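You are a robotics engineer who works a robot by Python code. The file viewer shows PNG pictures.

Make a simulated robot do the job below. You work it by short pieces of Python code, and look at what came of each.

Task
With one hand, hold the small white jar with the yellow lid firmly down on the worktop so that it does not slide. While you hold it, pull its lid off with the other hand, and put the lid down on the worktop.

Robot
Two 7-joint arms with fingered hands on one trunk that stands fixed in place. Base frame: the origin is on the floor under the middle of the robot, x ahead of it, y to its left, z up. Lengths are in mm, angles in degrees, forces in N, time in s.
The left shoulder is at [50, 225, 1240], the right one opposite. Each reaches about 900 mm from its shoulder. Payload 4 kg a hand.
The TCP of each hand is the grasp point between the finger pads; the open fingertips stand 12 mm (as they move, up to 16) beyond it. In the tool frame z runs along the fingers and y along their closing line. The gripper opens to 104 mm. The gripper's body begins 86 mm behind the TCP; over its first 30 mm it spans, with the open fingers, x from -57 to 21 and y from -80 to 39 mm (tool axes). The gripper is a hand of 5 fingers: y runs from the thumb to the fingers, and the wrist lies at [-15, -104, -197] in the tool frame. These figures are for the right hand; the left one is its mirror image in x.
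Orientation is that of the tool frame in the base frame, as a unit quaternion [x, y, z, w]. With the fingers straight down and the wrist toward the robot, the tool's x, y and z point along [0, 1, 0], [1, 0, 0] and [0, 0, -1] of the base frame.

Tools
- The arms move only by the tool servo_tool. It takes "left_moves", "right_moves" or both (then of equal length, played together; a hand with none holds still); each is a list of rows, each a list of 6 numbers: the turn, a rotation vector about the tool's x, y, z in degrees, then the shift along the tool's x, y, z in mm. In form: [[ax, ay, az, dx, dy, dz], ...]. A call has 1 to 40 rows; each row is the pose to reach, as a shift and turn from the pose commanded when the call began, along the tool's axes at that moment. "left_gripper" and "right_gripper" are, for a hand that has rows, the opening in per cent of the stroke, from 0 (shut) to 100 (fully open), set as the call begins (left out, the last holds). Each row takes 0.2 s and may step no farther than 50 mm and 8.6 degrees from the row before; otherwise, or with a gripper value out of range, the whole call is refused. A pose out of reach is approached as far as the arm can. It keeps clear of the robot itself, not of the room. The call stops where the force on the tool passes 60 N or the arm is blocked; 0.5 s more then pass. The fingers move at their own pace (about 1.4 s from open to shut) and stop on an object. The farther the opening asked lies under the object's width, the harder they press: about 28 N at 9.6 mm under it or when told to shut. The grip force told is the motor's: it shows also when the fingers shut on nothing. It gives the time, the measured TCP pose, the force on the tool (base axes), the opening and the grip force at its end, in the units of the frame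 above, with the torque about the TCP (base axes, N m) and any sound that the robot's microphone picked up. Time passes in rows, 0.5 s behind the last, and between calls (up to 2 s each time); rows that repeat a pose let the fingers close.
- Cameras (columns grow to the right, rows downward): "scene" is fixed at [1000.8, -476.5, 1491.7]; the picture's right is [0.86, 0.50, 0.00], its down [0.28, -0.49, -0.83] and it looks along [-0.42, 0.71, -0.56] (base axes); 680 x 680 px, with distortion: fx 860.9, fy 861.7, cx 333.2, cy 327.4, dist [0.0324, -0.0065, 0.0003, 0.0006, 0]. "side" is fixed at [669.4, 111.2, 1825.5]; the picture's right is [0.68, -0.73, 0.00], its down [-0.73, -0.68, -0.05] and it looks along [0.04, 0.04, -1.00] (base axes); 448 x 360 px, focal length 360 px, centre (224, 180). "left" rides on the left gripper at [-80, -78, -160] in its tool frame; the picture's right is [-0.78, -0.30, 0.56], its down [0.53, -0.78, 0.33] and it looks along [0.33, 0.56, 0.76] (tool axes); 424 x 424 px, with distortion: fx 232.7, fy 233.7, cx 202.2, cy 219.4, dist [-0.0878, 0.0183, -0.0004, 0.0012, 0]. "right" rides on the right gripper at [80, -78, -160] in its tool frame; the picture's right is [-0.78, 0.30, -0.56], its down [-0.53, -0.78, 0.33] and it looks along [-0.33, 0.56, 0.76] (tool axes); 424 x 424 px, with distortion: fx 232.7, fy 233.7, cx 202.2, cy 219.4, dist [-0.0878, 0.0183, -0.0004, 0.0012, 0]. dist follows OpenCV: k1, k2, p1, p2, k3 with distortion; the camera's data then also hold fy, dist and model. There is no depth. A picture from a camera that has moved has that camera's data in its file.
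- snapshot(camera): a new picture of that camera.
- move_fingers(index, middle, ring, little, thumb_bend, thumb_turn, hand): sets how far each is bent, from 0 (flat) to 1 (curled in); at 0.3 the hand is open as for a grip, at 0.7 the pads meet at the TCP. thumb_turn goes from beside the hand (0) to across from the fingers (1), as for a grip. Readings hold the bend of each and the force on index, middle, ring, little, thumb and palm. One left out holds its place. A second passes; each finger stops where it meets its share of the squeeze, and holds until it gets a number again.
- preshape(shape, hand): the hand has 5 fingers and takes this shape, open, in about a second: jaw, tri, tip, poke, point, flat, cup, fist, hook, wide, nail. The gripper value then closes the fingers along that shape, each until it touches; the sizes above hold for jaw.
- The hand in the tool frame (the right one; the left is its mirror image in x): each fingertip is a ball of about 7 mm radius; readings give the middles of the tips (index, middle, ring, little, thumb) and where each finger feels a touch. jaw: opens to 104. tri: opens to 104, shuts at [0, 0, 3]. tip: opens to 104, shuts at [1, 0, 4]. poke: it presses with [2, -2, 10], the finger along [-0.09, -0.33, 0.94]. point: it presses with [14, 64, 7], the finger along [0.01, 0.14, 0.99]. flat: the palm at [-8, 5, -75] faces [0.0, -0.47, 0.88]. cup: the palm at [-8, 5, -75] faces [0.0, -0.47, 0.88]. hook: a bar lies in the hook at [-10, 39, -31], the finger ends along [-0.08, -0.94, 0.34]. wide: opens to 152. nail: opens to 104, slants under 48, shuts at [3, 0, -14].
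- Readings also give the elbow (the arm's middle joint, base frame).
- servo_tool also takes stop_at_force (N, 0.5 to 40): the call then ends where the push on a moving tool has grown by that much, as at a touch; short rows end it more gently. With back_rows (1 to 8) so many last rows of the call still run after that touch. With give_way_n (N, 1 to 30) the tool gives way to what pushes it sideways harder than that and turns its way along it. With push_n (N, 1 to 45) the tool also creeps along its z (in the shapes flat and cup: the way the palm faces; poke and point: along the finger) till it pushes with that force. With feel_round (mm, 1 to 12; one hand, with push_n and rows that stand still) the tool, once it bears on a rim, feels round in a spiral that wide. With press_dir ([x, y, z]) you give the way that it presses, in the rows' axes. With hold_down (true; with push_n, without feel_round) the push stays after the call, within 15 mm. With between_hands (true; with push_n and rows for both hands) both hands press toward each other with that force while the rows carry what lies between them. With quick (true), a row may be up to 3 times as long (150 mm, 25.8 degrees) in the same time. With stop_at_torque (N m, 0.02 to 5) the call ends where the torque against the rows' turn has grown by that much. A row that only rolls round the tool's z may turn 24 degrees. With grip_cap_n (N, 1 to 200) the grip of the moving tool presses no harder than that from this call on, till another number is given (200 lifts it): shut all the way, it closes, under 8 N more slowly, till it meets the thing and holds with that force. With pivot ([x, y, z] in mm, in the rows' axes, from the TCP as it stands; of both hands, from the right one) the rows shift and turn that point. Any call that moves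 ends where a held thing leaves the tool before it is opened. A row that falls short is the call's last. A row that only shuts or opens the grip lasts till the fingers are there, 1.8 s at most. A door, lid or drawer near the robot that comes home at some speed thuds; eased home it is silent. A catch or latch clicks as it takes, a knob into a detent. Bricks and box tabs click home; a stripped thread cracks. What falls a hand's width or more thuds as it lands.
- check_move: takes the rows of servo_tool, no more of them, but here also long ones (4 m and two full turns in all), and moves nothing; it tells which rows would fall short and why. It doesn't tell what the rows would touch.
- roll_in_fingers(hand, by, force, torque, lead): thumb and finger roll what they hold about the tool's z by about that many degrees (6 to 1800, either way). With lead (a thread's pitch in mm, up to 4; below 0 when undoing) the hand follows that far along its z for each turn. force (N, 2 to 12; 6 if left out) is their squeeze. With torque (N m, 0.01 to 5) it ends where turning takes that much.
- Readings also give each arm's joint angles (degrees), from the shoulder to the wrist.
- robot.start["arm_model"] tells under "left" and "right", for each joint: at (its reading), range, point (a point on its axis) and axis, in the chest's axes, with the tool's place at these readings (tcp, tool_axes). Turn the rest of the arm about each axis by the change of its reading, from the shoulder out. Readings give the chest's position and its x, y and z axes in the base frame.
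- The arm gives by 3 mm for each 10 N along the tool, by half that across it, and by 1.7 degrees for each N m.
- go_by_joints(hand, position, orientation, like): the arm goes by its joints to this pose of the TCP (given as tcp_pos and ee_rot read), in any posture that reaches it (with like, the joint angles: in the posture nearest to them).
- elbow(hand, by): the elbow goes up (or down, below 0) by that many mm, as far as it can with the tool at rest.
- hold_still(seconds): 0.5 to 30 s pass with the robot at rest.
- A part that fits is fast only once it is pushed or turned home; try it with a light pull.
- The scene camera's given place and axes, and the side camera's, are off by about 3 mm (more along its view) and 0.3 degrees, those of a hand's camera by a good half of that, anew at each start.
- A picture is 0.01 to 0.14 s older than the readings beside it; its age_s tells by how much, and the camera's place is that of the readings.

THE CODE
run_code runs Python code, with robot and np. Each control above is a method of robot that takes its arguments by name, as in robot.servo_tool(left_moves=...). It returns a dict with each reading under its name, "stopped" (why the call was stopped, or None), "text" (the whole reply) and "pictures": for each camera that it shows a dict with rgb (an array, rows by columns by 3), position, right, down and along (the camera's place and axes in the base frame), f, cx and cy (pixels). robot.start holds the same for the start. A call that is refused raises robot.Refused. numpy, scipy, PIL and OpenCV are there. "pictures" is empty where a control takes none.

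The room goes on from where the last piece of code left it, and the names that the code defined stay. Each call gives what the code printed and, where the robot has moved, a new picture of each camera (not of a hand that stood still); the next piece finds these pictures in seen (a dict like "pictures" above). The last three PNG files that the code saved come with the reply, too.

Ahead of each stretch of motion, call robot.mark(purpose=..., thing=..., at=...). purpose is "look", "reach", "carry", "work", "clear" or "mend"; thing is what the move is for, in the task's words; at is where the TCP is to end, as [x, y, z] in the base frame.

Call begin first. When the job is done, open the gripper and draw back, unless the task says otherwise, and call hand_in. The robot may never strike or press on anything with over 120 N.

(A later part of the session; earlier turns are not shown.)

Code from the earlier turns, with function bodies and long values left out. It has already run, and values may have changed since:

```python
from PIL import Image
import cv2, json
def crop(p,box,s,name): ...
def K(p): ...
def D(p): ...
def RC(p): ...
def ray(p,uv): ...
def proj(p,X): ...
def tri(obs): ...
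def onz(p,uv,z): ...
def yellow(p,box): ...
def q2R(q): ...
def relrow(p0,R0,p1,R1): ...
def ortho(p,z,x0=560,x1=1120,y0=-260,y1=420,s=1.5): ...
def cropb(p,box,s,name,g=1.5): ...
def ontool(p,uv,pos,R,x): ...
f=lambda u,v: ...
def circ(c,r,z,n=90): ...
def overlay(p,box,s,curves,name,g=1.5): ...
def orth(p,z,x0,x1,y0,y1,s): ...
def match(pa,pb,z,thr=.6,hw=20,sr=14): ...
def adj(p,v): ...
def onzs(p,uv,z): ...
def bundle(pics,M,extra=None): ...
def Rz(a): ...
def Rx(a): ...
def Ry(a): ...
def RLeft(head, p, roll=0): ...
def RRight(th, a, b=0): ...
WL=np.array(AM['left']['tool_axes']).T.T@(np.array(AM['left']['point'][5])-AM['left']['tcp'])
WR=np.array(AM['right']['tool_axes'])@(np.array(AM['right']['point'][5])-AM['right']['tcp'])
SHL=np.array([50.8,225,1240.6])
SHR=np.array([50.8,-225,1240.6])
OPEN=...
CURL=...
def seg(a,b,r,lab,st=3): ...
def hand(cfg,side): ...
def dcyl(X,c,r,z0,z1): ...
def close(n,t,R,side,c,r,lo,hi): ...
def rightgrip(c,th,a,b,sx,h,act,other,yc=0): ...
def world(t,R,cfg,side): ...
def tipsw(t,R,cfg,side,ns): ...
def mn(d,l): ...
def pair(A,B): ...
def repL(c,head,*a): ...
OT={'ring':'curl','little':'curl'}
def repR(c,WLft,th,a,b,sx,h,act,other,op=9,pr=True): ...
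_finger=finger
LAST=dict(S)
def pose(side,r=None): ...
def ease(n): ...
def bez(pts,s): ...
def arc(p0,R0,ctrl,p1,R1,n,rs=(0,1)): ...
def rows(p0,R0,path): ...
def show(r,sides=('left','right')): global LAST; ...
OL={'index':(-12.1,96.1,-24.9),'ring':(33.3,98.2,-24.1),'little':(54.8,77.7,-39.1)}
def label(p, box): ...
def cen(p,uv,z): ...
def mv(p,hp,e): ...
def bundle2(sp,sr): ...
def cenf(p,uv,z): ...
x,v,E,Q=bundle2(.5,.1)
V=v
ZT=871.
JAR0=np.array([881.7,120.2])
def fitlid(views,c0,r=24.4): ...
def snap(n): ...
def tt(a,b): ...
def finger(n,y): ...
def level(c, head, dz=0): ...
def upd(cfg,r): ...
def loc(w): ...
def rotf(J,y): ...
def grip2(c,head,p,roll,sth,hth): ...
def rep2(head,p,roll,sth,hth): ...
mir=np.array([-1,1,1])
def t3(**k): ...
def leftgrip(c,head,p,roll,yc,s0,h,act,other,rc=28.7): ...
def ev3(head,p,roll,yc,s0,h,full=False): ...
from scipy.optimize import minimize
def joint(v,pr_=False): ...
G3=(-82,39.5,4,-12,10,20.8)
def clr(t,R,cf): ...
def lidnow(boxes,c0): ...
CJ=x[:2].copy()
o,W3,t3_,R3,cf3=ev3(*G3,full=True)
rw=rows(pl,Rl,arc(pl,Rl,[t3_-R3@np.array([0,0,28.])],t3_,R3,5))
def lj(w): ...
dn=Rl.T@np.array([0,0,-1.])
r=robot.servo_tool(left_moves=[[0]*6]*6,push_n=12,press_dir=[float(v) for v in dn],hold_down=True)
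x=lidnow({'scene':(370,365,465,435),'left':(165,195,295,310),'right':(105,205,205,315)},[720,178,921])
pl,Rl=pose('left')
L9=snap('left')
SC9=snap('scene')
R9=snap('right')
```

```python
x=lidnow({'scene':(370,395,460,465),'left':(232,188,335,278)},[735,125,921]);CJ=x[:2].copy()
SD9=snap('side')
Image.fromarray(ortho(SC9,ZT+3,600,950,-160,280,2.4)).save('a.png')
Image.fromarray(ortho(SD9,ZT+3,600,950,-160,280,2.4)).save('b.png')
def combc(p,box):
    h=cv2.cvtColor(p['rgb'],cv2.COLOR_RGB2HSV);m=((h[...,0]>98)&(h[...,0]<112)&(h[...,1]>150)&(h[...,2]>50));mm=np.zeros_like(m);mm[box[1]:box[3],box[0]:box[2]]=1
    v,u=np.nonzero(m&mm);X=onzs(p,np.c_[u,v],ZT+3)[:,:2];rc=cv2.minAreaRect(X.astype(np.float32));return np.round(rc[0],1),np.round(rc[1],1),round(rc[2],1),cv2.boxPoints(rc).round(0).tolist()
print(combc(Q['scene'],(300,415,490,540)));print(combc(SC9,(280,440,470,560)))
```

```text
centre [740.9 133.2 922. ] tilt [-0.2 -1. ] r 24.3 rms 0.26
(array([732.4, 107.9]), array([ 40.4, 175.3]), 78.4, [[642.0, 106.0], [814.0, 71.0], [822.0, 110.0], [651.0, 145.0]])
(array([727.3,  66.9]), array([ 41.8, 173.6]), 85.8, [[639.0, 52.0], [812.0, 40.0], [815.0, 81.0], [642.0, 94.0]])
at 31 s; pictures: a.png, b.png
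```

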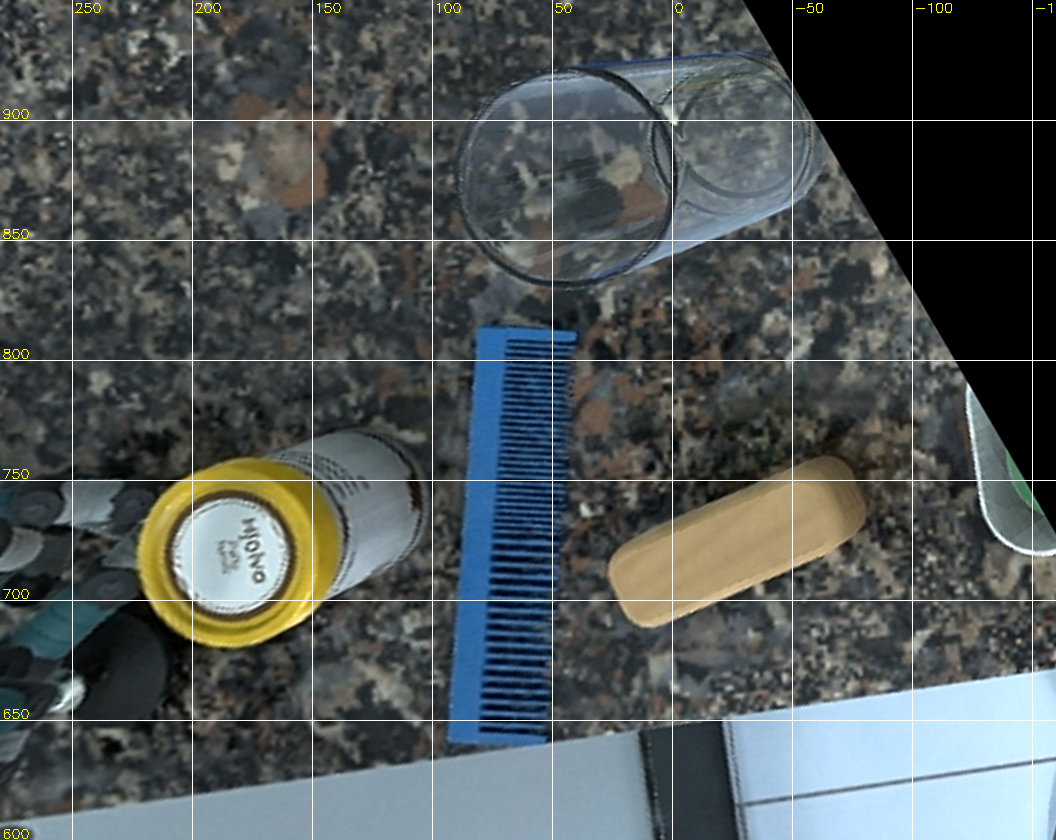

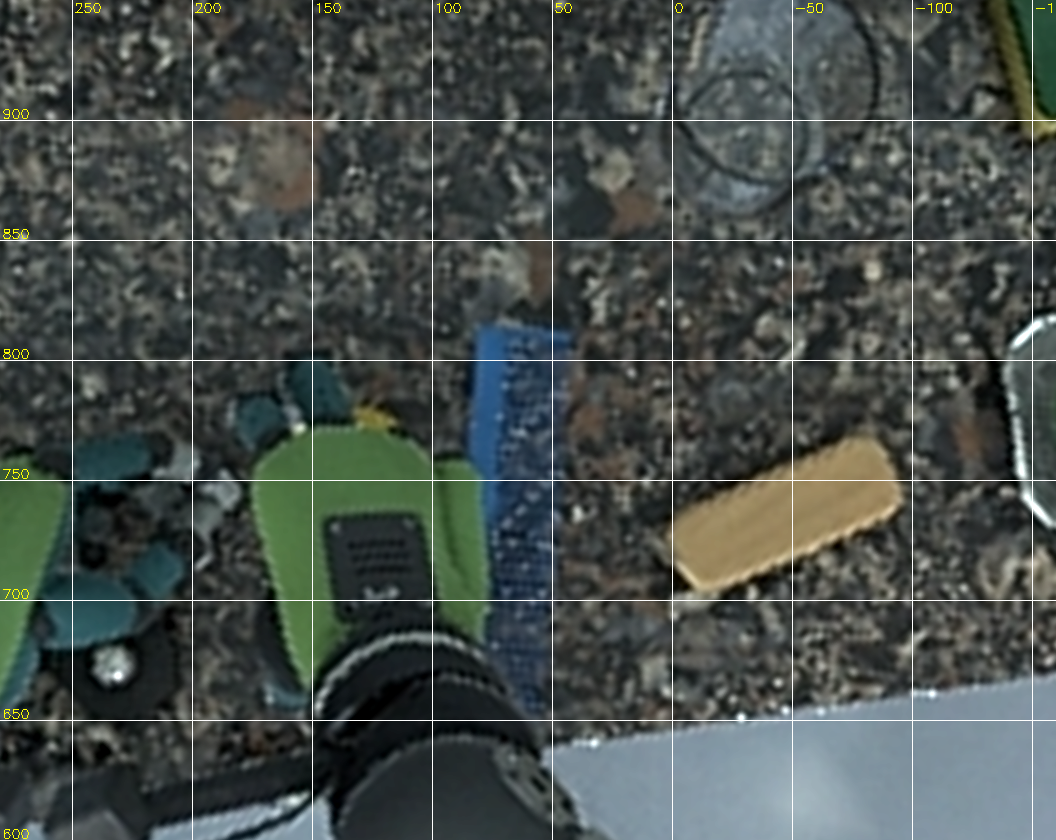

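```python
pl,Rl=pose('left')
def t4(**k):
    o={'L':(L9,(110,150),4),'R':(R9,(30,160),5),'S':(SC9,(350,320),6)}
    X,e=tri([(o[n][0],np.array(o[n][1])+(np.array(v)+.5)/o[n][2]-.5) for n,v in k.items()]);return (Rl.T@(X-pl)).round(0),e
print('iPIP',t4(S=(678,435),R=(602,315),L=(305,250)),'iDIP',t4(S=(592,552),R=(636,408),L=(372,328)),'tip',t4(R=(642,462),L=(405,385)))
print('tIP',t4(S=(438,468),R=(548,505)),'tMCP',t4(R=(415,535),L=(315,560)))
for n,y in(('index',11.7),('thumb',5.7)): print(finger(n,y).round(0))
```

```text
iPIP (array([-14.,  32., -32.]), [1.2, 1.7, 2.4]) iDIP (array([-12.,  22., -10.]), [0.8, 1.8, 1.6]) tip (array([-14.,   9.,  -6.]), [0.2, 0.2])
tIP (array([ -5.,  -9., -20.]), [0.3, 0.3]) tMCP (array([-15., -32., -56.]), [1.4, 1.4])
[[-14.  30. -80.]
 [-12.  27. -34.]
 [-10.  20. -10.]
 [ -8.  12.   5.]]
[[ -5. -35. -97.]
 [ -4. -17. -55.]
 [ -2.  -4. -22.]
 [  0.   6.  -4.]]
at 31 s; pictures: none, as the robot has not moved
```

```python
CURL['middle']=[(8,32,-78),(11,33,-31),(10,4,-33),(9,-6,-50)]
_f0=_finger
def fing2(n,y,tipshape=False):
    J=_f0(n,y).copy()
    if y=='curl': return J
    if n=='index':
        J[1,1]+=.12*(51.7-y);J[2,1]+=.05*(51.7-y);J[3,2]-=.03*(51.7-y)
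        if tipshape: J[:,0]+=np.array([0,3.3,5.3,6.5])
    if n=='thumb': J[1,1]-=.17*(y+52);J[2,1]-=.09*(y+52)
    return J
def finger(n,y):
    if isinstance(y,np.ndarray): return y
    if isinstance(y,(tuple,list)):
        b=np.array(OPEN[n][0],float);e=np.array(y,float);return np.array([b,b+(e-b)*.51,b+(e-b)*.81,e])
    return fing2(n,y)
def cl(t,R,c,fn,lo,hi,rad):
    ys=np.linspace(lo,hi,40);d=[np.hypot(*((t+R@fn(y)[3])[:2]-c))-rad for y in ys]
    for i in range(39):
        if d[i]>0>=d[i+1]: return fn(ys[i]+(ys[i+1]-ys[i])*d[i]/(d[i]-d[i+1]))
    raise ValueError
def evt(c,head,p,roll,yc,s0,h,mode='tip'):
    R=RLeft(head,p,roll);t=np.r_[c,ZT+h]-Rz(head)@np.array([s0,yc,0])
    if mode=='tip': cf={**OT,'middle':'curl'};act=['index']
    else: cf=dict(OL);act=['middle','ring']
    for n in act: cf[n]=cl(t,R,c,lambda y:fing2(n,y,True),80,-10,35.3)
    cf['thumb']=cl(t,R,c,lambda y:fing2('thumb',y),-80,10,36.3)
    W=world(t,R,cf,'left');X,rr,l=W;tp={n:t+R@cf[n][3] for n in act+['thumb']}
    az={n:np.degrees(np.arctan2(*(v[:2]-c)[::-1])) for n,v in tp.items()}
    dl=dcyl(X,c,35.3,ZT+43.5,ZT+52.5)-rr
    o=dict(lidF=dl[np.char.startswith(l,act[0])].min(),lidT=dl[np.char.startswith(l,'thumb')].min(),table=(X[:,2]-rr-ZT).min(),plug=min((dcyl(X,(672,230),8,ZT,ZT+27)-rr).min(),(dcyl(X,(672,230),24,ZT,ZT+11)-rr).min()),
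      opp=np.mean([(az[n]-az['thumb'])%360-180 for n in act]),far=min(np.linalg.norm(np.r_[JAR0,0]+Rz(a)@(t+R@WL-np.r_[c,0])-SHL) for a in range(15,65,2)),hf=tp[act[-1]][2]-ZT,ht=tp['thumb'][2]-ZT,yf=cf[act[0]][3,1],yt=cf['thumb'][3,1])
    return o,W,t,R,cf
C2=np.array([722,176.])
def fm(o): return {k:round(float(v),1) for k,v in o.items()}
for a in [(-80,42,0,-10,5,19),(-80,42,0,0,5,19),(-80,45,0,-10,5,17),(-80,39,0,-10,5,22),(-80,42,4,-10,5,18.5)]:
    o,W,*_=evt(C2,*a);print(a,fm(o))
    for th,tl in ((0,18),(8,18),(0,28)): repR(C2,W,th,tl,0,3,52,['index','middle'],OT,op=8)
for a in [(-84,38,16,5,-4,25),(-84,38,18,0,-4,25),(-84,35,18,5,-3,25)]:
    o,W,*_=evt(C2,*a,mode='hy');print(a,fm(o))
    for th,tl in ((-5,14),(2,14)): repR(C2,W,th,tl,0,3,52,['index','middle'],OT,op=8)
```

```text
(-80, 42, 0, -10, 5, 19) {'lidF': 4.7, 'lidT': -2.5, 'table': 4.1, 'plug': 15.3, 'opp': 2.7, 'far': 689.7, 'hf': 16.3, 'ht': 16.2, 'yf': 25.3, 'yt': -46.2}
   R (0, 18, 0, 3, 52) reach 666.0 [(np.float64(1.4), 'cam', 'cam'), (np.float64(1.4), 'cam', 'cam'), (np.float64(1.4), 'cam', 'cam')] [np.float64(49.3), np.float64(44.2), np.float64(47.7)]
   R (8, 18, 0, 3, 52) reach 670.0 [(np.float64(0.2), 'index2', 'index1'), (np.float64(2.0), 'index2', 'index1'), (np.float64(10.0), 'cam', 'cam')] [np.float64(49.3), np.float64(44.2), np.float64(47.7)]
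   R (0, 28, 0, 3, 52) reach 655.0 [(np.float64(1.5), 'thumb2', 'thumb1'), (np.float64(5.5), 'thumb2', 'thumb1'), (np.float64(29.3), 'cam', 'cam')] [np.float64(50.9), np.float64(43.4), np.float64(48.0)]
(-80, 42, 0, 0, 5, 19) {'lidF': 1.2, 'lidT': 0.8, 'table': 4.1, 'plug': 6.3, 'opp': 1.7, 'far': 684.8, 'hf': 16.2, 'ht': 15.8, 'yf': 35.3, 'yt': -36.3}
   R (0, 18, 0, 3, 52) reach 666.0 [(np.float64(0.9), 'thumb2', 'thumb1'), (np.float64(3.5), 'thumb2', 'thumb1'), (np.float64(4.0), 'cam', 'cam')] [np.float64(49.3), np.float64(44.2), np.float64(47.7)]
   R (8, 18, 0, 3, 52) reach 670.0 [(np.float64(0.1), 'index2', 'index1'), (np.float64(3.7), 'index2', 'index1'), (np.float64(11.5), 'cam', 'cam')] [np.float64(49.3), np.float64(44.2), np.float64(47.7)]
   R (0, 28, 0, 3, 52) reach 655.0 [(np.float64(0.6), 'thumb2', 'thumb1'), (np.float64(3.3), 'thumb2', 'thumb1'), (np.float64(29.5), 'cam', 'cam')] [np.float64(50.9), np.float64(43.4), np.float64(48.0)]
(-80, 45, 0, -10, 5, 17) {'lidF': 5.1, 'lidT': -2.7, 'table': 5.2, 'plug': 15.7, 'opp': 3.2, 'far': 693.0, 'hf': 14.1, 'ht': 14.1, 'yf': 25.3, 'yt': -46.2}
   R (0, 18, 0, 3, 52) reach 666.0 [(np.float64(-7.4), 'cam', 'cam'), (np.float64(-7.4), 'cam', 'cam'), (np.float64(-7.4), 'cam', 'cam')] [np.float64(49.3), np.float64(44.2), np.float64(47.7)]
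   R (8, 18, 0, 3, 52) reach 670.0 [(np.float64(0.3), 'index2', 'index1'), (np.float64(0.7), 'cam', 'cam'), (np.float64(0.7), 'cam', 'cam')] [np.float64(49.3), np.float64(44.2), np.float64(47.7)]
   R (0, 28, 0, 3, 52) reach 655.0 [(np.float64(1.8), 'thumb2', 'thumb1'), (np.float64(5.7), 'thumb2', 'thumb1'), (np.float64(19.6), 'cam', 'cam')] [np.float64(50.9), np.float64(43.4), np.float64(48.0)]
(-80, 39, 0, -10, 5, 22) {'lidF': 3.7, 'lidT': -2.8, 'table': 4.0, 'plug': 15.3, 'opp': 2.3, 'far': 686.5, 'hf': 19.6, 'ht': 19.4, 'yf': 25.3, 'yt': -46.3}
   R (0, 18, 0, 3, 52) reach 666.0 [(np.float64(0.6), 'thumb2', 'thumb1'), (np.float64(4.5), 'thumb2', 'thumb1'), (np.float64(10.2), 'cam', 'cam')] [np.float64(49.3), np.float64(44.2), np.float64(47.7)]
   R (8, 18, 0, 3, 52) reach 670.0 [(np.float64(-0.7), 'index2', 'index1'), (np.float64(1.4), 'index2', 'index1'), (np.float64(19.2), 'cam', 'cam')] [np.float64(49.3), np.float64(44.2), np.float64(47.7)]
   R (0, 28, 0, 3, 52) reach 655.0 [(np.float64(0.4), 'thumb2', 'thumb1'), (np.float64(4.4), 'thumb2', 'thumb1'), (np.float64(37.9), 'cam', 'cam')] [np.float64(50.9), np.float64(43.4), np.float64(48.0)]
(-80, 42, 4, -10, 5, 18.5) {'lidF': 2.7, 'lidT': 0.2, 'table': 4.5, 'plug': 15.1, 'opp': 2.7, 'far': 688.5, 'hf': 17.6, 'ht': 12.5, 'yf': 25.2, 'yt': -46.6}
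   R (0, 18, 0, 3, 52) reach 666.0 [(np.float64(3.4), 'index2', 'index1'), (np.float64(6.8), 'index2', 'index1'), (np.float64(8.9), 'cam', 'cam')] [np.float64(49.3), np.float64(44.2), np.float64(47.7)]
   R (8, 18, 0, 3, 52) reach 670.0 [(np.float64(-1.1), 'index2', 'index1'), (np.float64(1.4), 'index2', 'index1'), (np.float64(15.6), 'cam', 'cam')] [np.float64(49.3), np.float64(44.2), np.float64(47.7)]
   R (0, 28, 0, 3, 52) reach 655.0 [(np.float64(3.7), 'thumb2', 'thumb1'), (np.float64(7.0), 'thumb2', 'thumb1'), (np.float64(33.1), 'cam', 'cam')] [np.float64(50.9), np.float64(43.4), np.float64(48.0)]
(-84, 38, 16, 5, -4, 25) {'lidF': 3.5, 'lidT': 6.3, 'table': 2.1, 'plug': 13.6, 'opp': -9.8, 'far': 682.1, 'hf': 9.4, 'ht': 13.2, 'yf': 38.9, 'yt': -32.5}
   R (-5, 14, 0, 3, 52) reach 672.0 [(np.float64(-0.3), 'thumb2', 'thumb1'), (np.float64(-0.4), 'thumb2', 'thumb1'), (np.float64(42.1), 'cam', 'cam')] [np.float64(48.6), np.float64(44.6), np.float64(47.6)]
   R (2, 14, 0, 3, 52) reach 672.0 [(np.float64(-1.5), 'index2', 'middle1'), (np.float64(0.9), 'index2', 'middle1'), (np.float64(41.5), 'cam', 'cam')] [np.float64(48.6), np.float64(44.6), np.float64(47.6)]
(-84, 38, 18, 0, -4, 25) {'lidF': 4.1, 'lidT': 6.4, 'table': 1.4, 'plug': 11.6, 'opp': -10.3, 'far': 685.3, 'hf': 8.7, 'ht': 10.4, 'yf': 33.6, 'yt': -38.2}
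   R (-5, 14, 0, 3, 52) reach 672.0 [(np.float64(1.4), 'thumb2', 'thumb1'), (np.float64(1.7), 'thumb2', 'thumb1'), (np.float64(45.0), 'palm', 'index0')] [np.float64(48.6), np.float64(44.6), np.float64(47.6)]
   R (2, 14, 0, 3, 52) reach 672.0 [(np.float64(-1.7), 'index2', 'middle1'), (np.float64(0.2), 'index2', 'middle1'), (np.float64(42.2), 'palm', 'index0')] [np.float64(48.6), np.float64(44.6), np.float64(47.6)]
(-84, 35, 18, 5, -3, 25) {'lidF': 3.3, 'lidT': 8.7, 'table': 2.8, 'plug': 9.2, 'opp': -8.4, 'far': 682.8, 'hf': 10.1, 'ht': 12.2, 'yf': 39.0, 'yt': -33.1}
   R (-5, 14, 0, 3, 52) reach 672.0 [(np.float64(1.4), 'index2', 'middle1'), (np.float64(2.9), 'thumb2', 'thumb1'), (np.float64(47.0), 'palm', 'index0')] [np.float64(48.6), np.float64(44.6), np.float64(47.6)]
   R (2, 14, 0, 3, 52) reach 672.0 [(np.float64(-1.7), 'index2', 'middle1'), (np.float64(0.7), 'index2', 'middle1'), (np.float64(44.3), 'palm', 'index0')] [np.float64(48.6), np.float64(44.6), np.float64(47.6)]
at 31 s; pictures: none, as the robot has not moved
```

```python
OTIP={**OT,'middle':'curl'}
def rtip(c,th,a,sx,htip,op=0,b=0):
    R=RRight(th,a,b);m=np.array([-1,1,1])
    t=np.r_[c,ZT+htip]-Rz(th)@np.array([0,sx,0])-R@np.array([0,0,5.3]);cf=dict(OTIP)
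    cf['index']=fing2('index',39.8+op,True);cf['thumb']=fing2('thumb',-40.5-op)
    return t,R,cf
def joint2(v,pr_=False):
    head,p,roll,yc,s0,h,th,a,sx=v
    try: o,W,t,R,cf=evt(C2,head,p,roll,yc,s0,h)
    except ValueError: return 100
    tr,Rr_,c1=rtip(C2,th,a,sx,46.5);_,_,c2=rtip(C2,th,a,sx,46.5,9)
    A=world(tr,Rr_,c1,'right');B=world(tr,Rr_,c2,'right');big=np.isin(A[2],['cam','wrist','palm','stalk'])
    q=[pair(A,W),pair(B,W),pair([x[big] for x in A],W)];rch=np.linalg.norm(tr+Rr_@WR-SHR)
    m=np.array([(o['lidF']+1)*1.5,(o['lidT']+1)*1.5,o['table']-1,min(o['hf'],o['ht'])-10,o['plug']-4,min(q[0][0],q[1][0])-1,(q[2][0]-16)/2,(7-o['opp']),673-rch,(29-a),(4.5-sx)*2,(yc+17),(692-o['far'])])
    if pr_: print(fm(o),m.round(1),q,rch)
    return np.log(np.exp(-m).sum())
v0=np.array([-80,41,4,-6,5,20,0,24,2.])
s=minimize(joint2,v0,method='Nelder-Mead',options=dict(maxfev=500,initial_simplex=np.vstack([v0,v0+np.diag([5,2,2,4,1,1.5,-5,2,1])])))
print(s.x.round(1));joint2(s.x,True)
```

```text
[-78.2  39.5   5.1  -8.8   5.2  20.4   3.4  22.7   2.1]
{'lidF': 1.4, 'lidT': 1.4, 'table': 4.5, 'plug': 12.1, 'opp': 2.8, 'far': 685.4, 'hf': 20.3, 'ht': 13.7, 'yf': 26.4, 'yt': -45.5} [ 3.6  3.6  3.5  3.7  8.1  3.8  7.5  4.2 10.9  6.3  4.7  8.2  6.6] [(np.float64(4.839508073410272), np.str_('thumb2'), np.str_('thumb1')), (np.float64(7.724089010536012), np.str_('thumb2'), np.str_('thumb1')), (np.float64(30.94064218614885), np.str_('cam'), np.str_('cam'))] 662.1435422660688
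at 31 s; pictures: none, as the robot has not moved
```

```python
G4=(-78,40,3,-5,5,20.7)
o,W4,t4_,R4,cf4=evt(CJ,*G4);print(fm(o),t4_)
pl,Rl=pose('left');up=Rl.T@np.array([0,0,1.])
robot.mark(purpose='mend',thing='small white jar',at=t4_.round(0).tolist())
r=robot.servo_tool(left_moves=[[0,0,0]+list(up*d) for d in (10,16)],left_gripper=100)
r=robot.preshape(shape='tip',hand='left')
r=robot.preshape(shape='tip',hand='right');show(r)
```

```text
{'lidF': 0.9, 'lidT': 0.8, 'table': 4.6, 'plug': 24.3, 'opp': 1.6, 'far': 684.3, 'hf': 19.6, 'ht': 15.6, 'yf': 30.2, 'yt': -41.5} [744.78880508 139.13284116 891.7       ]
time_s: 33.7
left_tcp_pos: [730.5, 188.5, 898.6]
left_ee_rot: [0.603, 0.674, -0.254, 0.342]
left_wrist_force: [-0.6, 0.2, 0.0]
left_ft_torque: [-0.01, 0.02, -0.01]
left_finger_gap: 104.1
left_gripper_force: 0.1
left_shape: tip
left_bend: [0.3, 0.93, 0.95, 0.96, 0.3, 0.97]
left_finger forces: [0.0, 0.0, 0.1, 0.0, 0.1, 0.0]
left_fingertips: [[0.8, 57.8, 2.2], [8.6, -4.3, -46.8], [25.4, -6.5, -54.9], [36.6, -8.3, -61.7], [-0.5, -60.1, 2.1]]
left_joint angles: [83.8, 35.6, -125.9, 61.3, 49.6, 14.8, 109.6]
left_elbow: [338.6, 417.7, 1198.3]
right_tcp_pos: [713.1, 157.3, 979.4]
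right_ee_rot: [0.678, 0.728, 0.071, -0.077]
right_wrist_force: [-0.2, 0.5, -0.3]
right_ft_torque: [0.05, 0.0, -0.01]
right_finger_gap: 98.6
right_gripper_force: 0.1
right_shape: tip
right_bend: [0.31, 0.9, 0.95, 0.96, 0.33, 0.97]
right_finger forces: [0.0, 0.0, 0.0, 0.1, 0.1, 0.1]
right_fingertips: [[-0.4, 58.4, 1.8], [-9.0, -4.6, -41.9], [-25.1, -7.4, -54.9], [-37.9, -8.0, -62.4], [0.1, -58.6, 2.2]]
right_joint angles: [76.2, -11.0, -72.3, 39.9, 45.2, -58.9, 53.9]
right_elbow: [380.5, -140.8, 1164.7]
at 34 s; pictures: scene, right, left, side
```

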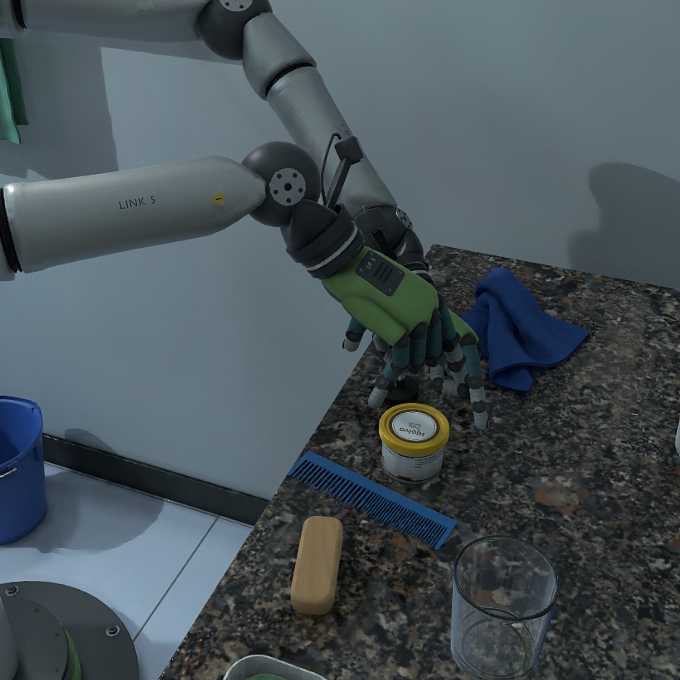

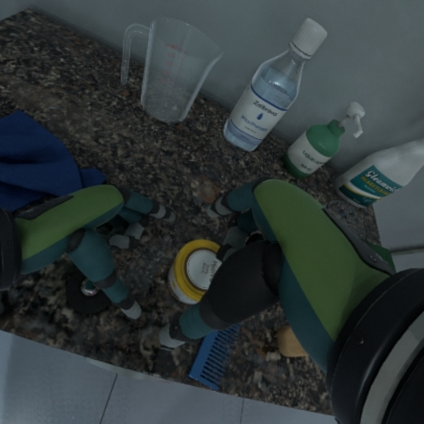

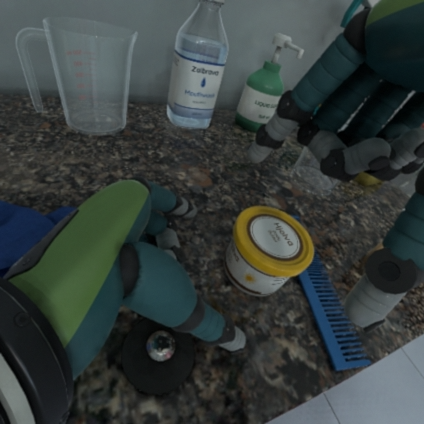

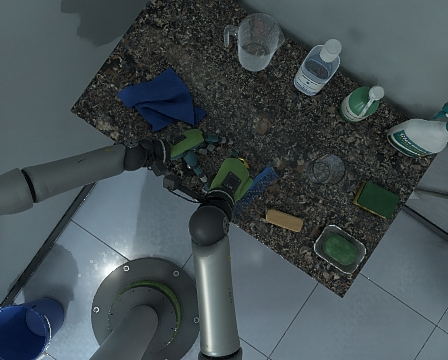

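```python
x=lidnow({'scene':(370,395,460,465),'left':(225,198,325,290)},[741,133,921]);CJ=x[:2].copy()
G4=(-78,40,3,-5,5,21)
o,W4,t4_,R4,cf4=evt(CJ,*G4);print(fm(o),t4_)
pl,Rl=pose('left');pr,Rr=pose('right')
RC0=RRight(-4,0);tC0=np.array([722,31.,ZT+8+5.5]);hC=tC0+[0,0,45]
n=7
pathL=arc(pl,Rl,[],t4_,R4,n);pathR=arc(pr,Rr,[np.array([720,50,985.])],hC,RC0,n)
cfoL={**OTIP,'index':fing2('index',58,True),'thumb':fing2('thumb',-60)}
for (a,A),(b,B) in zip(pathL,pathR):
    W=world(a,A,cfoL,'left');W2=world(b,B,cfoL,'right');X,rr,l=W
    print(round(pair(W,W2)[0]),'jar',mn(np.minimum(dcyl(X,CJ,35.3,ZT+43.5,ZT+52.5),dcyl(X,CJ,31.5,ZT,ZT+44))-rr,l),'plug',mn(dcyl(X,(672,230),8,ZT,ZT+27)-rr,l),'Rjar',mn(dcyl(W2[0],CJ,35.3,ZT,ZT+52.5)-W2[1],W2[2]),np.linalg.norm(b+B@WR-SHR).round())
rwL=rows(pl,Rl,pathL);rwR=rows(pr,Rr,pathR)
ck=robot.check_move(left_moves=rwL,right_moves=rwR);print(ck['text'])
```

```text
centre [740.4 133.3 921.7] tilt [ 0.2 -0.6] r 24.3 rms 0.15
{'lidF': 0.8, 'lidT': 0.7, 'table': 4.9, 'plug': 24.3, 'opp': 1.6, 'far': 684.2, 'hf': 19.9, 'ht': 15.9, 'yf': 30.2, 'yt': -41.5} [744.25682837 139.19907184 892.        ]
53 jar 34.7(index2) plug 19.6(thumb1) Rjar 47.1(index2) 647.0
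56 jar 31.8(index2) plug 22.5(thumb0) Rjar 46.8(index2) 641.0
58 jar 24.1(middle1) plug 27.0(thumb0) Rjar 45.3(index2) 634.0
58 jar 14.7(middle1) plug 30.8(little2) Rjar 49.2(index2) 628.0
52 jar 6.7(middle1) plug 27.6(palm) Rjar 58.2(index2) 626.0
42 jar 1.5(middle1) plug 25.2(palm) Rjar 65.8(index2) 627.0
33 jar -2.4(middle1) plug 24.3(palm) Rjar 67.3(index1) 629.0
rows 7 max step 10.1 0.8
rows 7 max step 28.5 2.8
every row is in reach
left fingertips at the last pose, as now bent (base frame): [[801.0, 152.0, 891.0], [730.0, 181.0, 913.0], [724.0, 197.0, 906.0], [721.0, 209.0, 902.0], [685.0, 127.0, 885.0]]
right fingertips at the last pose, as now bent (base frame): [[781.0, 28.0, 927.0], [719.0, 23.0, 976.0], [715.0, 7.0, 984.0], [713.0, -5.0, 991.0], [664.0, 36.0, 927.0]]
at 36 s; pictures: scene, side
```

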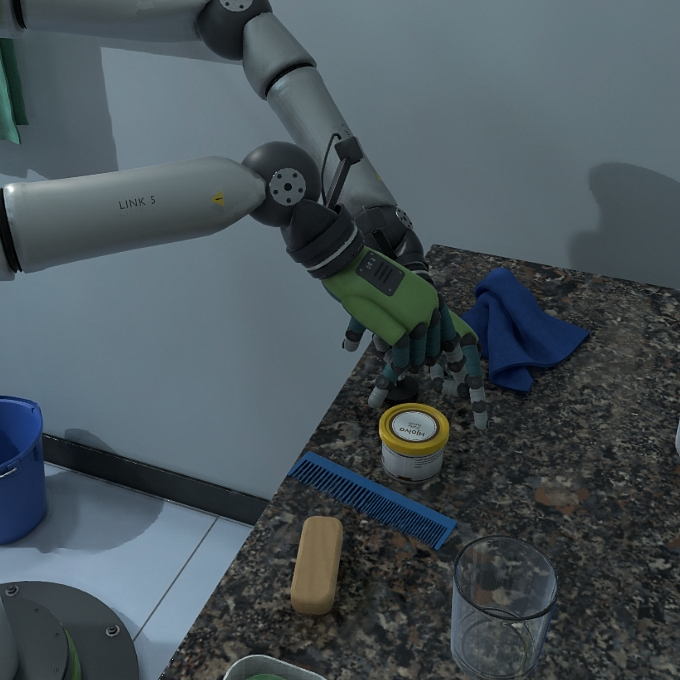

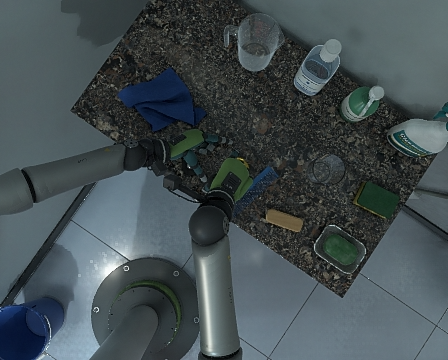

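```python
L9=snap('left');SC9=snap('scene');R9=snap('right')
cur=[(pl+np.array(CURL[n],float)@Rl.T,(255,0,255)) for n in ('middle','ring')]+[(pl+cfoL['index']@Rl.T,(0,255,255)),(pl+cfoL['thumb']@Rl.T,(0,255,255))]
cur+=[(pr+(np.array(CURL[n],float)*mir)@Rr.T,(255,255,0)) for n in ('middle',)]+[(pr+(cfoL['index']*mir)@Rr.T,(255,255,0))]
overlay(R9,(60,170,220,330),6,cur,'a.png',1.9);overlay(SC9,(380,300,510,440),7,cur,'b.png',1.7);overlay(L9,(230,40,424,220),5,cur,'c.png',1.6)
```

```text
at 38 s; pictures: a.png, b.png, c.png
```

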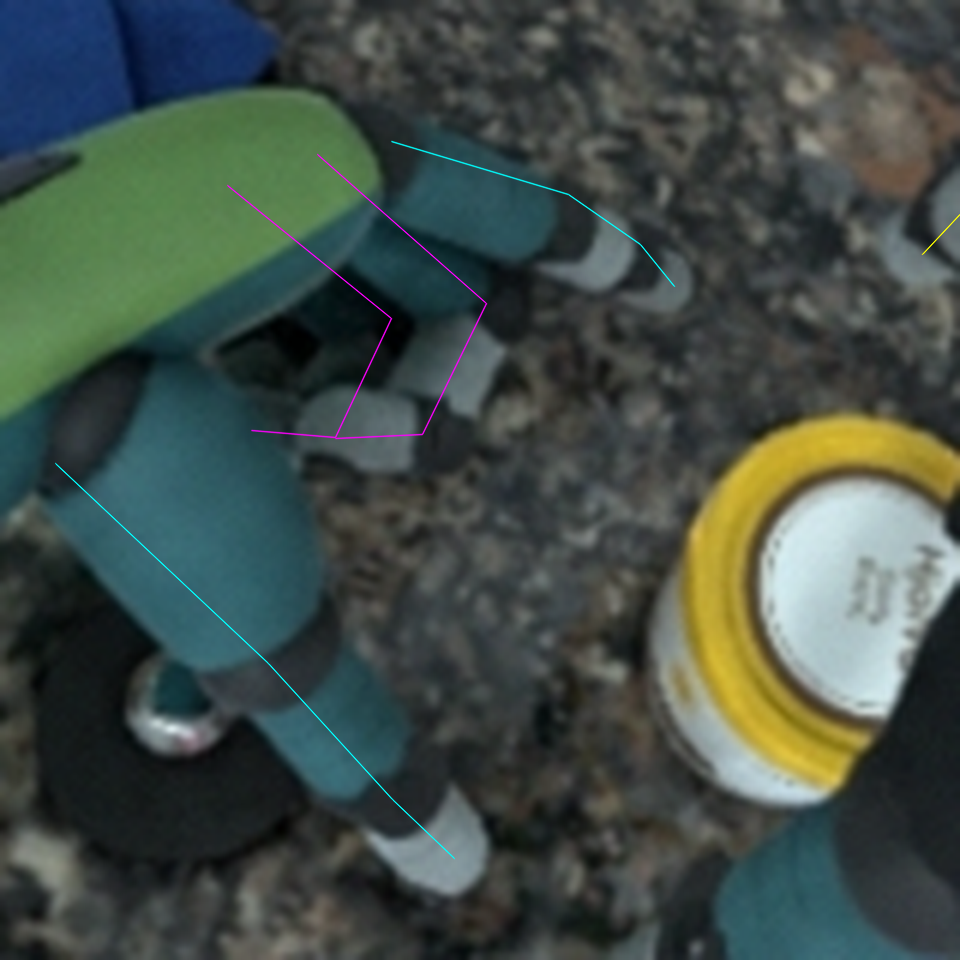

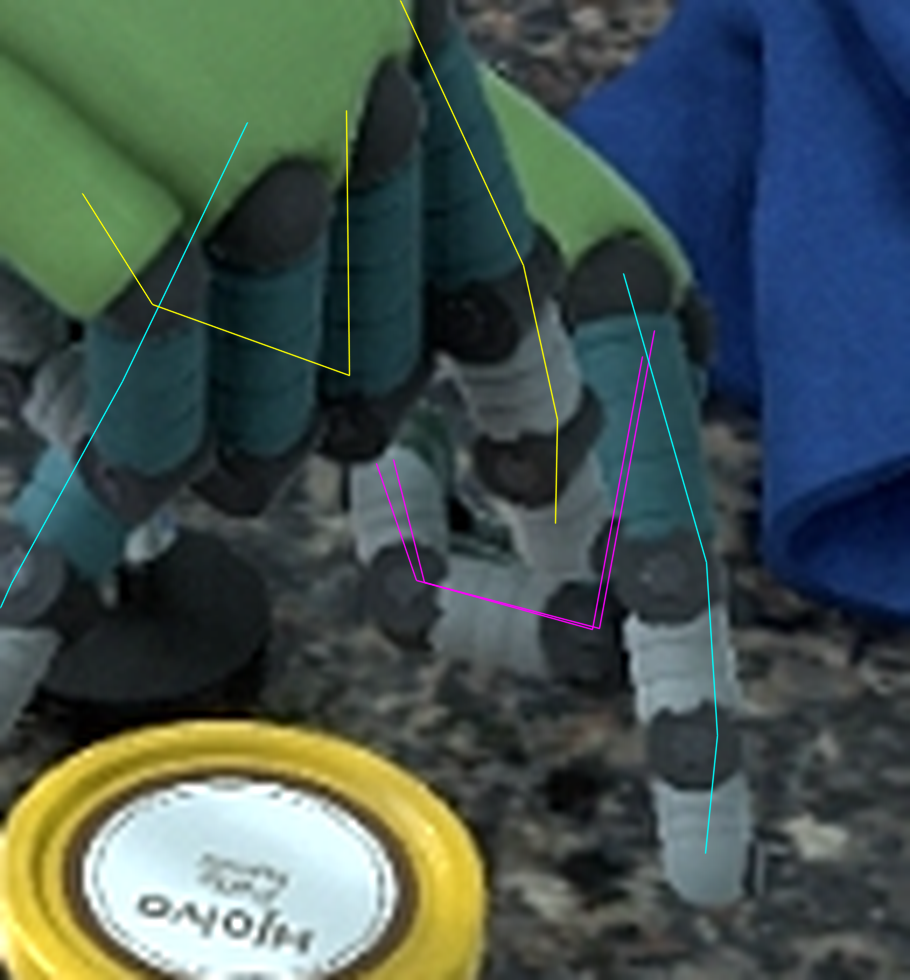

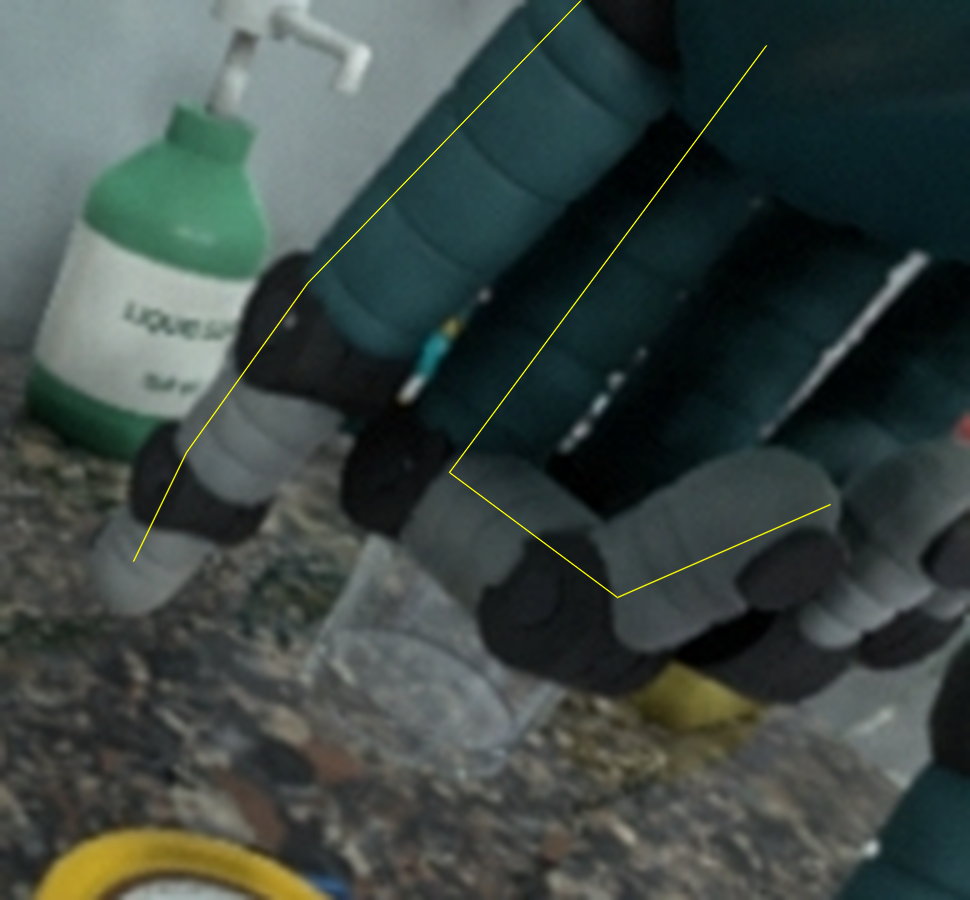

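```python
G4=(-78,39.5,4.5,-9,6.3,21)
o,W4,t4_,R4,cf4=evt(CJ,*G4);print(fm(o),t4_)
pathL=arc(pl,Rl,[],t4_,R4,n)
X,rr,l=world(t4_,R4,cfoL,'left');print('jar',mn(np.minimum(dcyl(X,CJ,35.3,ZT+43.5,ZT+52.5),dcyl(X,CJ,31.2,ZT,ZT+44))-rr,l),mn(X[:,2]-rr-ZT,l))
rwL=rows(pl,Rl,pathL)
robot.mark(purpose='reach',thing='small white jar',at=t4_.round(0).tolist())
r=robot.servo_tool(left_moves=rwL,right_moves=rwR,right_gripper=48);show(r)
x=lidnow({'scene':(370,395,460,465),'left':(165,195,295,310)},[741,133,921])
pl,Rl=pose('left')
def lj(w): d=Rz(-78).T@(pl+Rl@np.array(w)-np.r_[x[:2],ZT]);return d.round(1).tolist(),float(np.hypot(*d[:2]).round(1))
print(lj([0,0,0]),[lj(w) for w in r['left_fingertips']])
```

```text
{'lidF': 1.8, 'lidT': 1.2, 'table': 4.9, 'plug': 24.3, 'opp': 6.3, 'far': 684.5, 'hf': 20.6, 'ht': 14.7, 'yf': 26.2, 'yt': -45.5} [747.89913358 141.30231048 892.        ]
jar 0.3(middle1) 4.9(little0)
rows 7 max step 9.9 0.7
time_s: 40.7
left_tcp_pos: [747.6, 144.2, 890.3]
left_ee_rot: [0.583, 0.691, -0.242, 0.353]
left_wrist_force: [0.6, 0.2, -0.2]
left_ft_torque: [-0.02, 0.0, 0.0]
left_finger_gap: 104.1
left_gripper_force: 0.0
left_shape: tip
left_bend: [0.3, 0.93, 0.95, 0.96, 0.3, 0.97]
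left_finger forces: [0.0, 0.1, 0.1, 0.1, 0.1, 0.0]
left_fingertips: [[0.3, 58.1, 1.5], [8.6, -4.3, -46.8], [25.4, -6.5, -54.9], [36.6, -8.3, -61.7], [-0.5, -60.1, 2.1]]
left_joint angles: [76.8, 32.6, -112.0, 60.3, 51.8, 4.7, 101.2]
left_elbow: [345.4, 398.1, 1163.6]
right_tcp_pos: [722.7, 31.4, 928.6]
right_ee_rot: [0.733, 0.681, 0.003, -0.003]
right_wrist_force: [-0.6, 0.4, -0.3]
right_ft_torque: [0.02, 0.03, -0.02]
right_finger_gap: 49.3
right_gripper_force: 0.0
right_shape: tip
right_bend: [0.51, 0.93, 0.95, 0.96, 0.52, 1.0]
right_finger forces: [0.0, 0.0, 0.0, 0.0, 0.0, 0.1]
right_fingertips: [[0.9, 31.8, 3.6], [-9.2, -3.8, -47.0], [-25.1, -7.4, -54.9], [-35.4, -8.3, -61.6], [0.0, -32.9, 3.1]]
right_joint angles: [77.5, 1.8, -87.7, 51.6, 46.2, -63.8, 63.9]
right_elbow: [390.4, -215.0, 1166.0]
left joints allow a turn about the tool's z of: [50.0, -90.0]
right joints allow a turn about the tool's z of: [40.0, -70.0]
centre [739.4 134.1 924.9] tilt [ 2.1 -4.2] r 25.2 rms 1.05
([-8.2, 10.1, 19.3], 13.0) [([-7.0, 68.1, 22.6], 68.5), ([-49.8, 4.2, 42.0], 50.0), ([-66.7, 2.7, 34.0], 66.8), ([-79.1, 1.3, 29.6], 79.1), ([-6.5, -49.7, 13.7], 50.2)]
at 41 s; pictures: scene, right, left, side
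```

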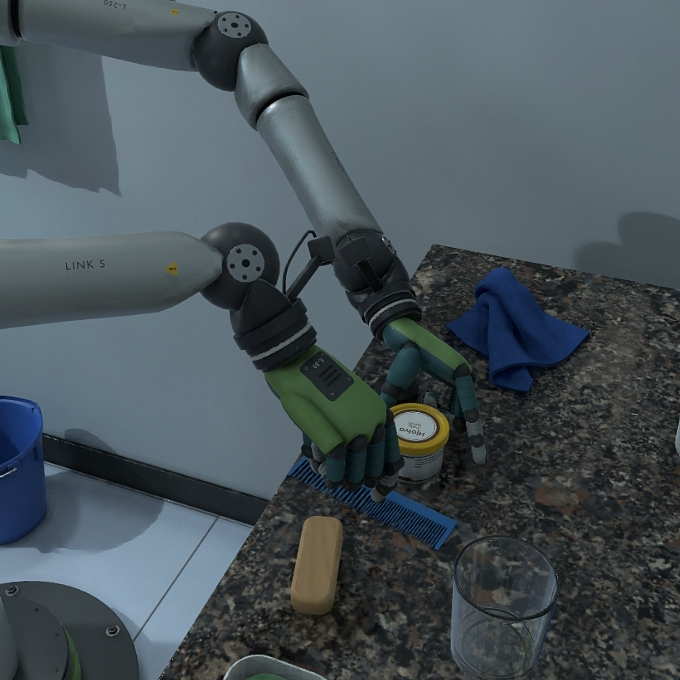

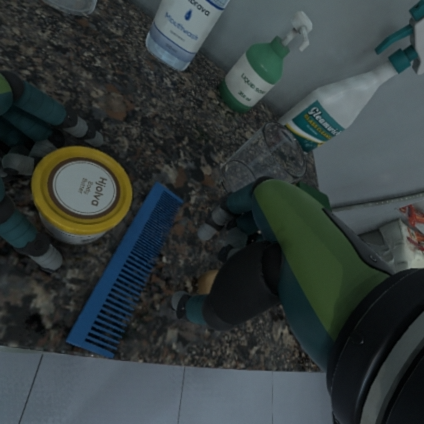

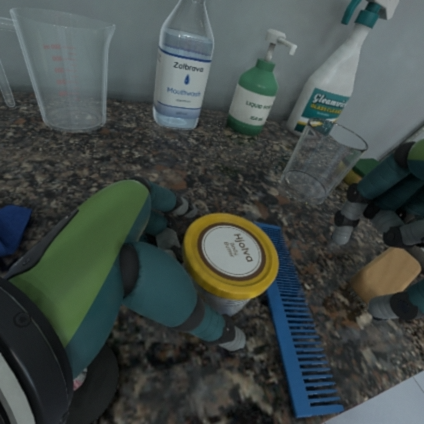

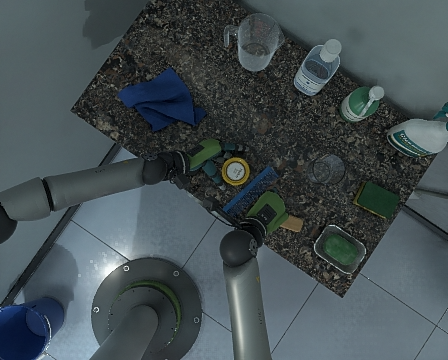

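```python
x=lidnow({'right':(25,138,140,245),'left':(165,195,295,310)},[741,133,921])
print(cen(snap('left'),label(snap('left'),(165,195,295,310)),921.6),cen(snap('right'),label(snap('right'),(25,138,140,245)),921.6))
ck=robot.check_move(left_moves=[[0]*6]);print(ck['text']);print((pl+np.array(LAST['left_fingertips'])@Rl.T).round(1))
print(lj([0,0,0]),[lj(w) for w in LAST['left_fingertips']])
L9=snap('left');R9=snap('right');print(L9['position'],adj(seen['left'],V['left'])['position'])
cropb(R9,(0,90,170,290),5,'a.png',1.9);cropb(L9,(110,150,330,370),4,'b.png',1.6)
```

```text
centre [737.4 134.  925.9] tilt [ 0.3 -1.7] r 24.0 rms 0.21
(array([741.05551758, 132.18520508]), array([48.69339294, 49.13077087])) (array([739.28989258, 134.5140625 ]), array([49.58110657, 49.71164856]))
every row is in reach
left fingertips at the last pose, as now bent (base frame): [[805.0, 154.0, 893.0], [733.0, 183.0, 912.0], [727.0, 199.0, 905.0], [724.0, 211.0, 901.0], [689.0, 130.0, 884.0]]
[[804.6 155.1 893.6]
 [733.2 183.7 913. ]
 [728.2 199.9 905. ]
 [724.2 211.7 900.6]
 [689.4 130.1 884.7]]
([-7.8, 12.1, 19.3], 14.4) [([-6.6, 70.1, 22.6], 70.4), ([-49.4, 6.2, 42.0], 49.8), ([-66.4, 4.7, 34.0], 66.5), ([-78.8, 3.2, 29.6], 78.8), ([-6.1, -47.8, 13.7], 48.1)]
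[ 647.63322107  193.85061751 1045.39494102] [ 647.63322107  193.85061751 1045.39494102]
at 41 s; pictures: scene, side, a.png, b.png
```

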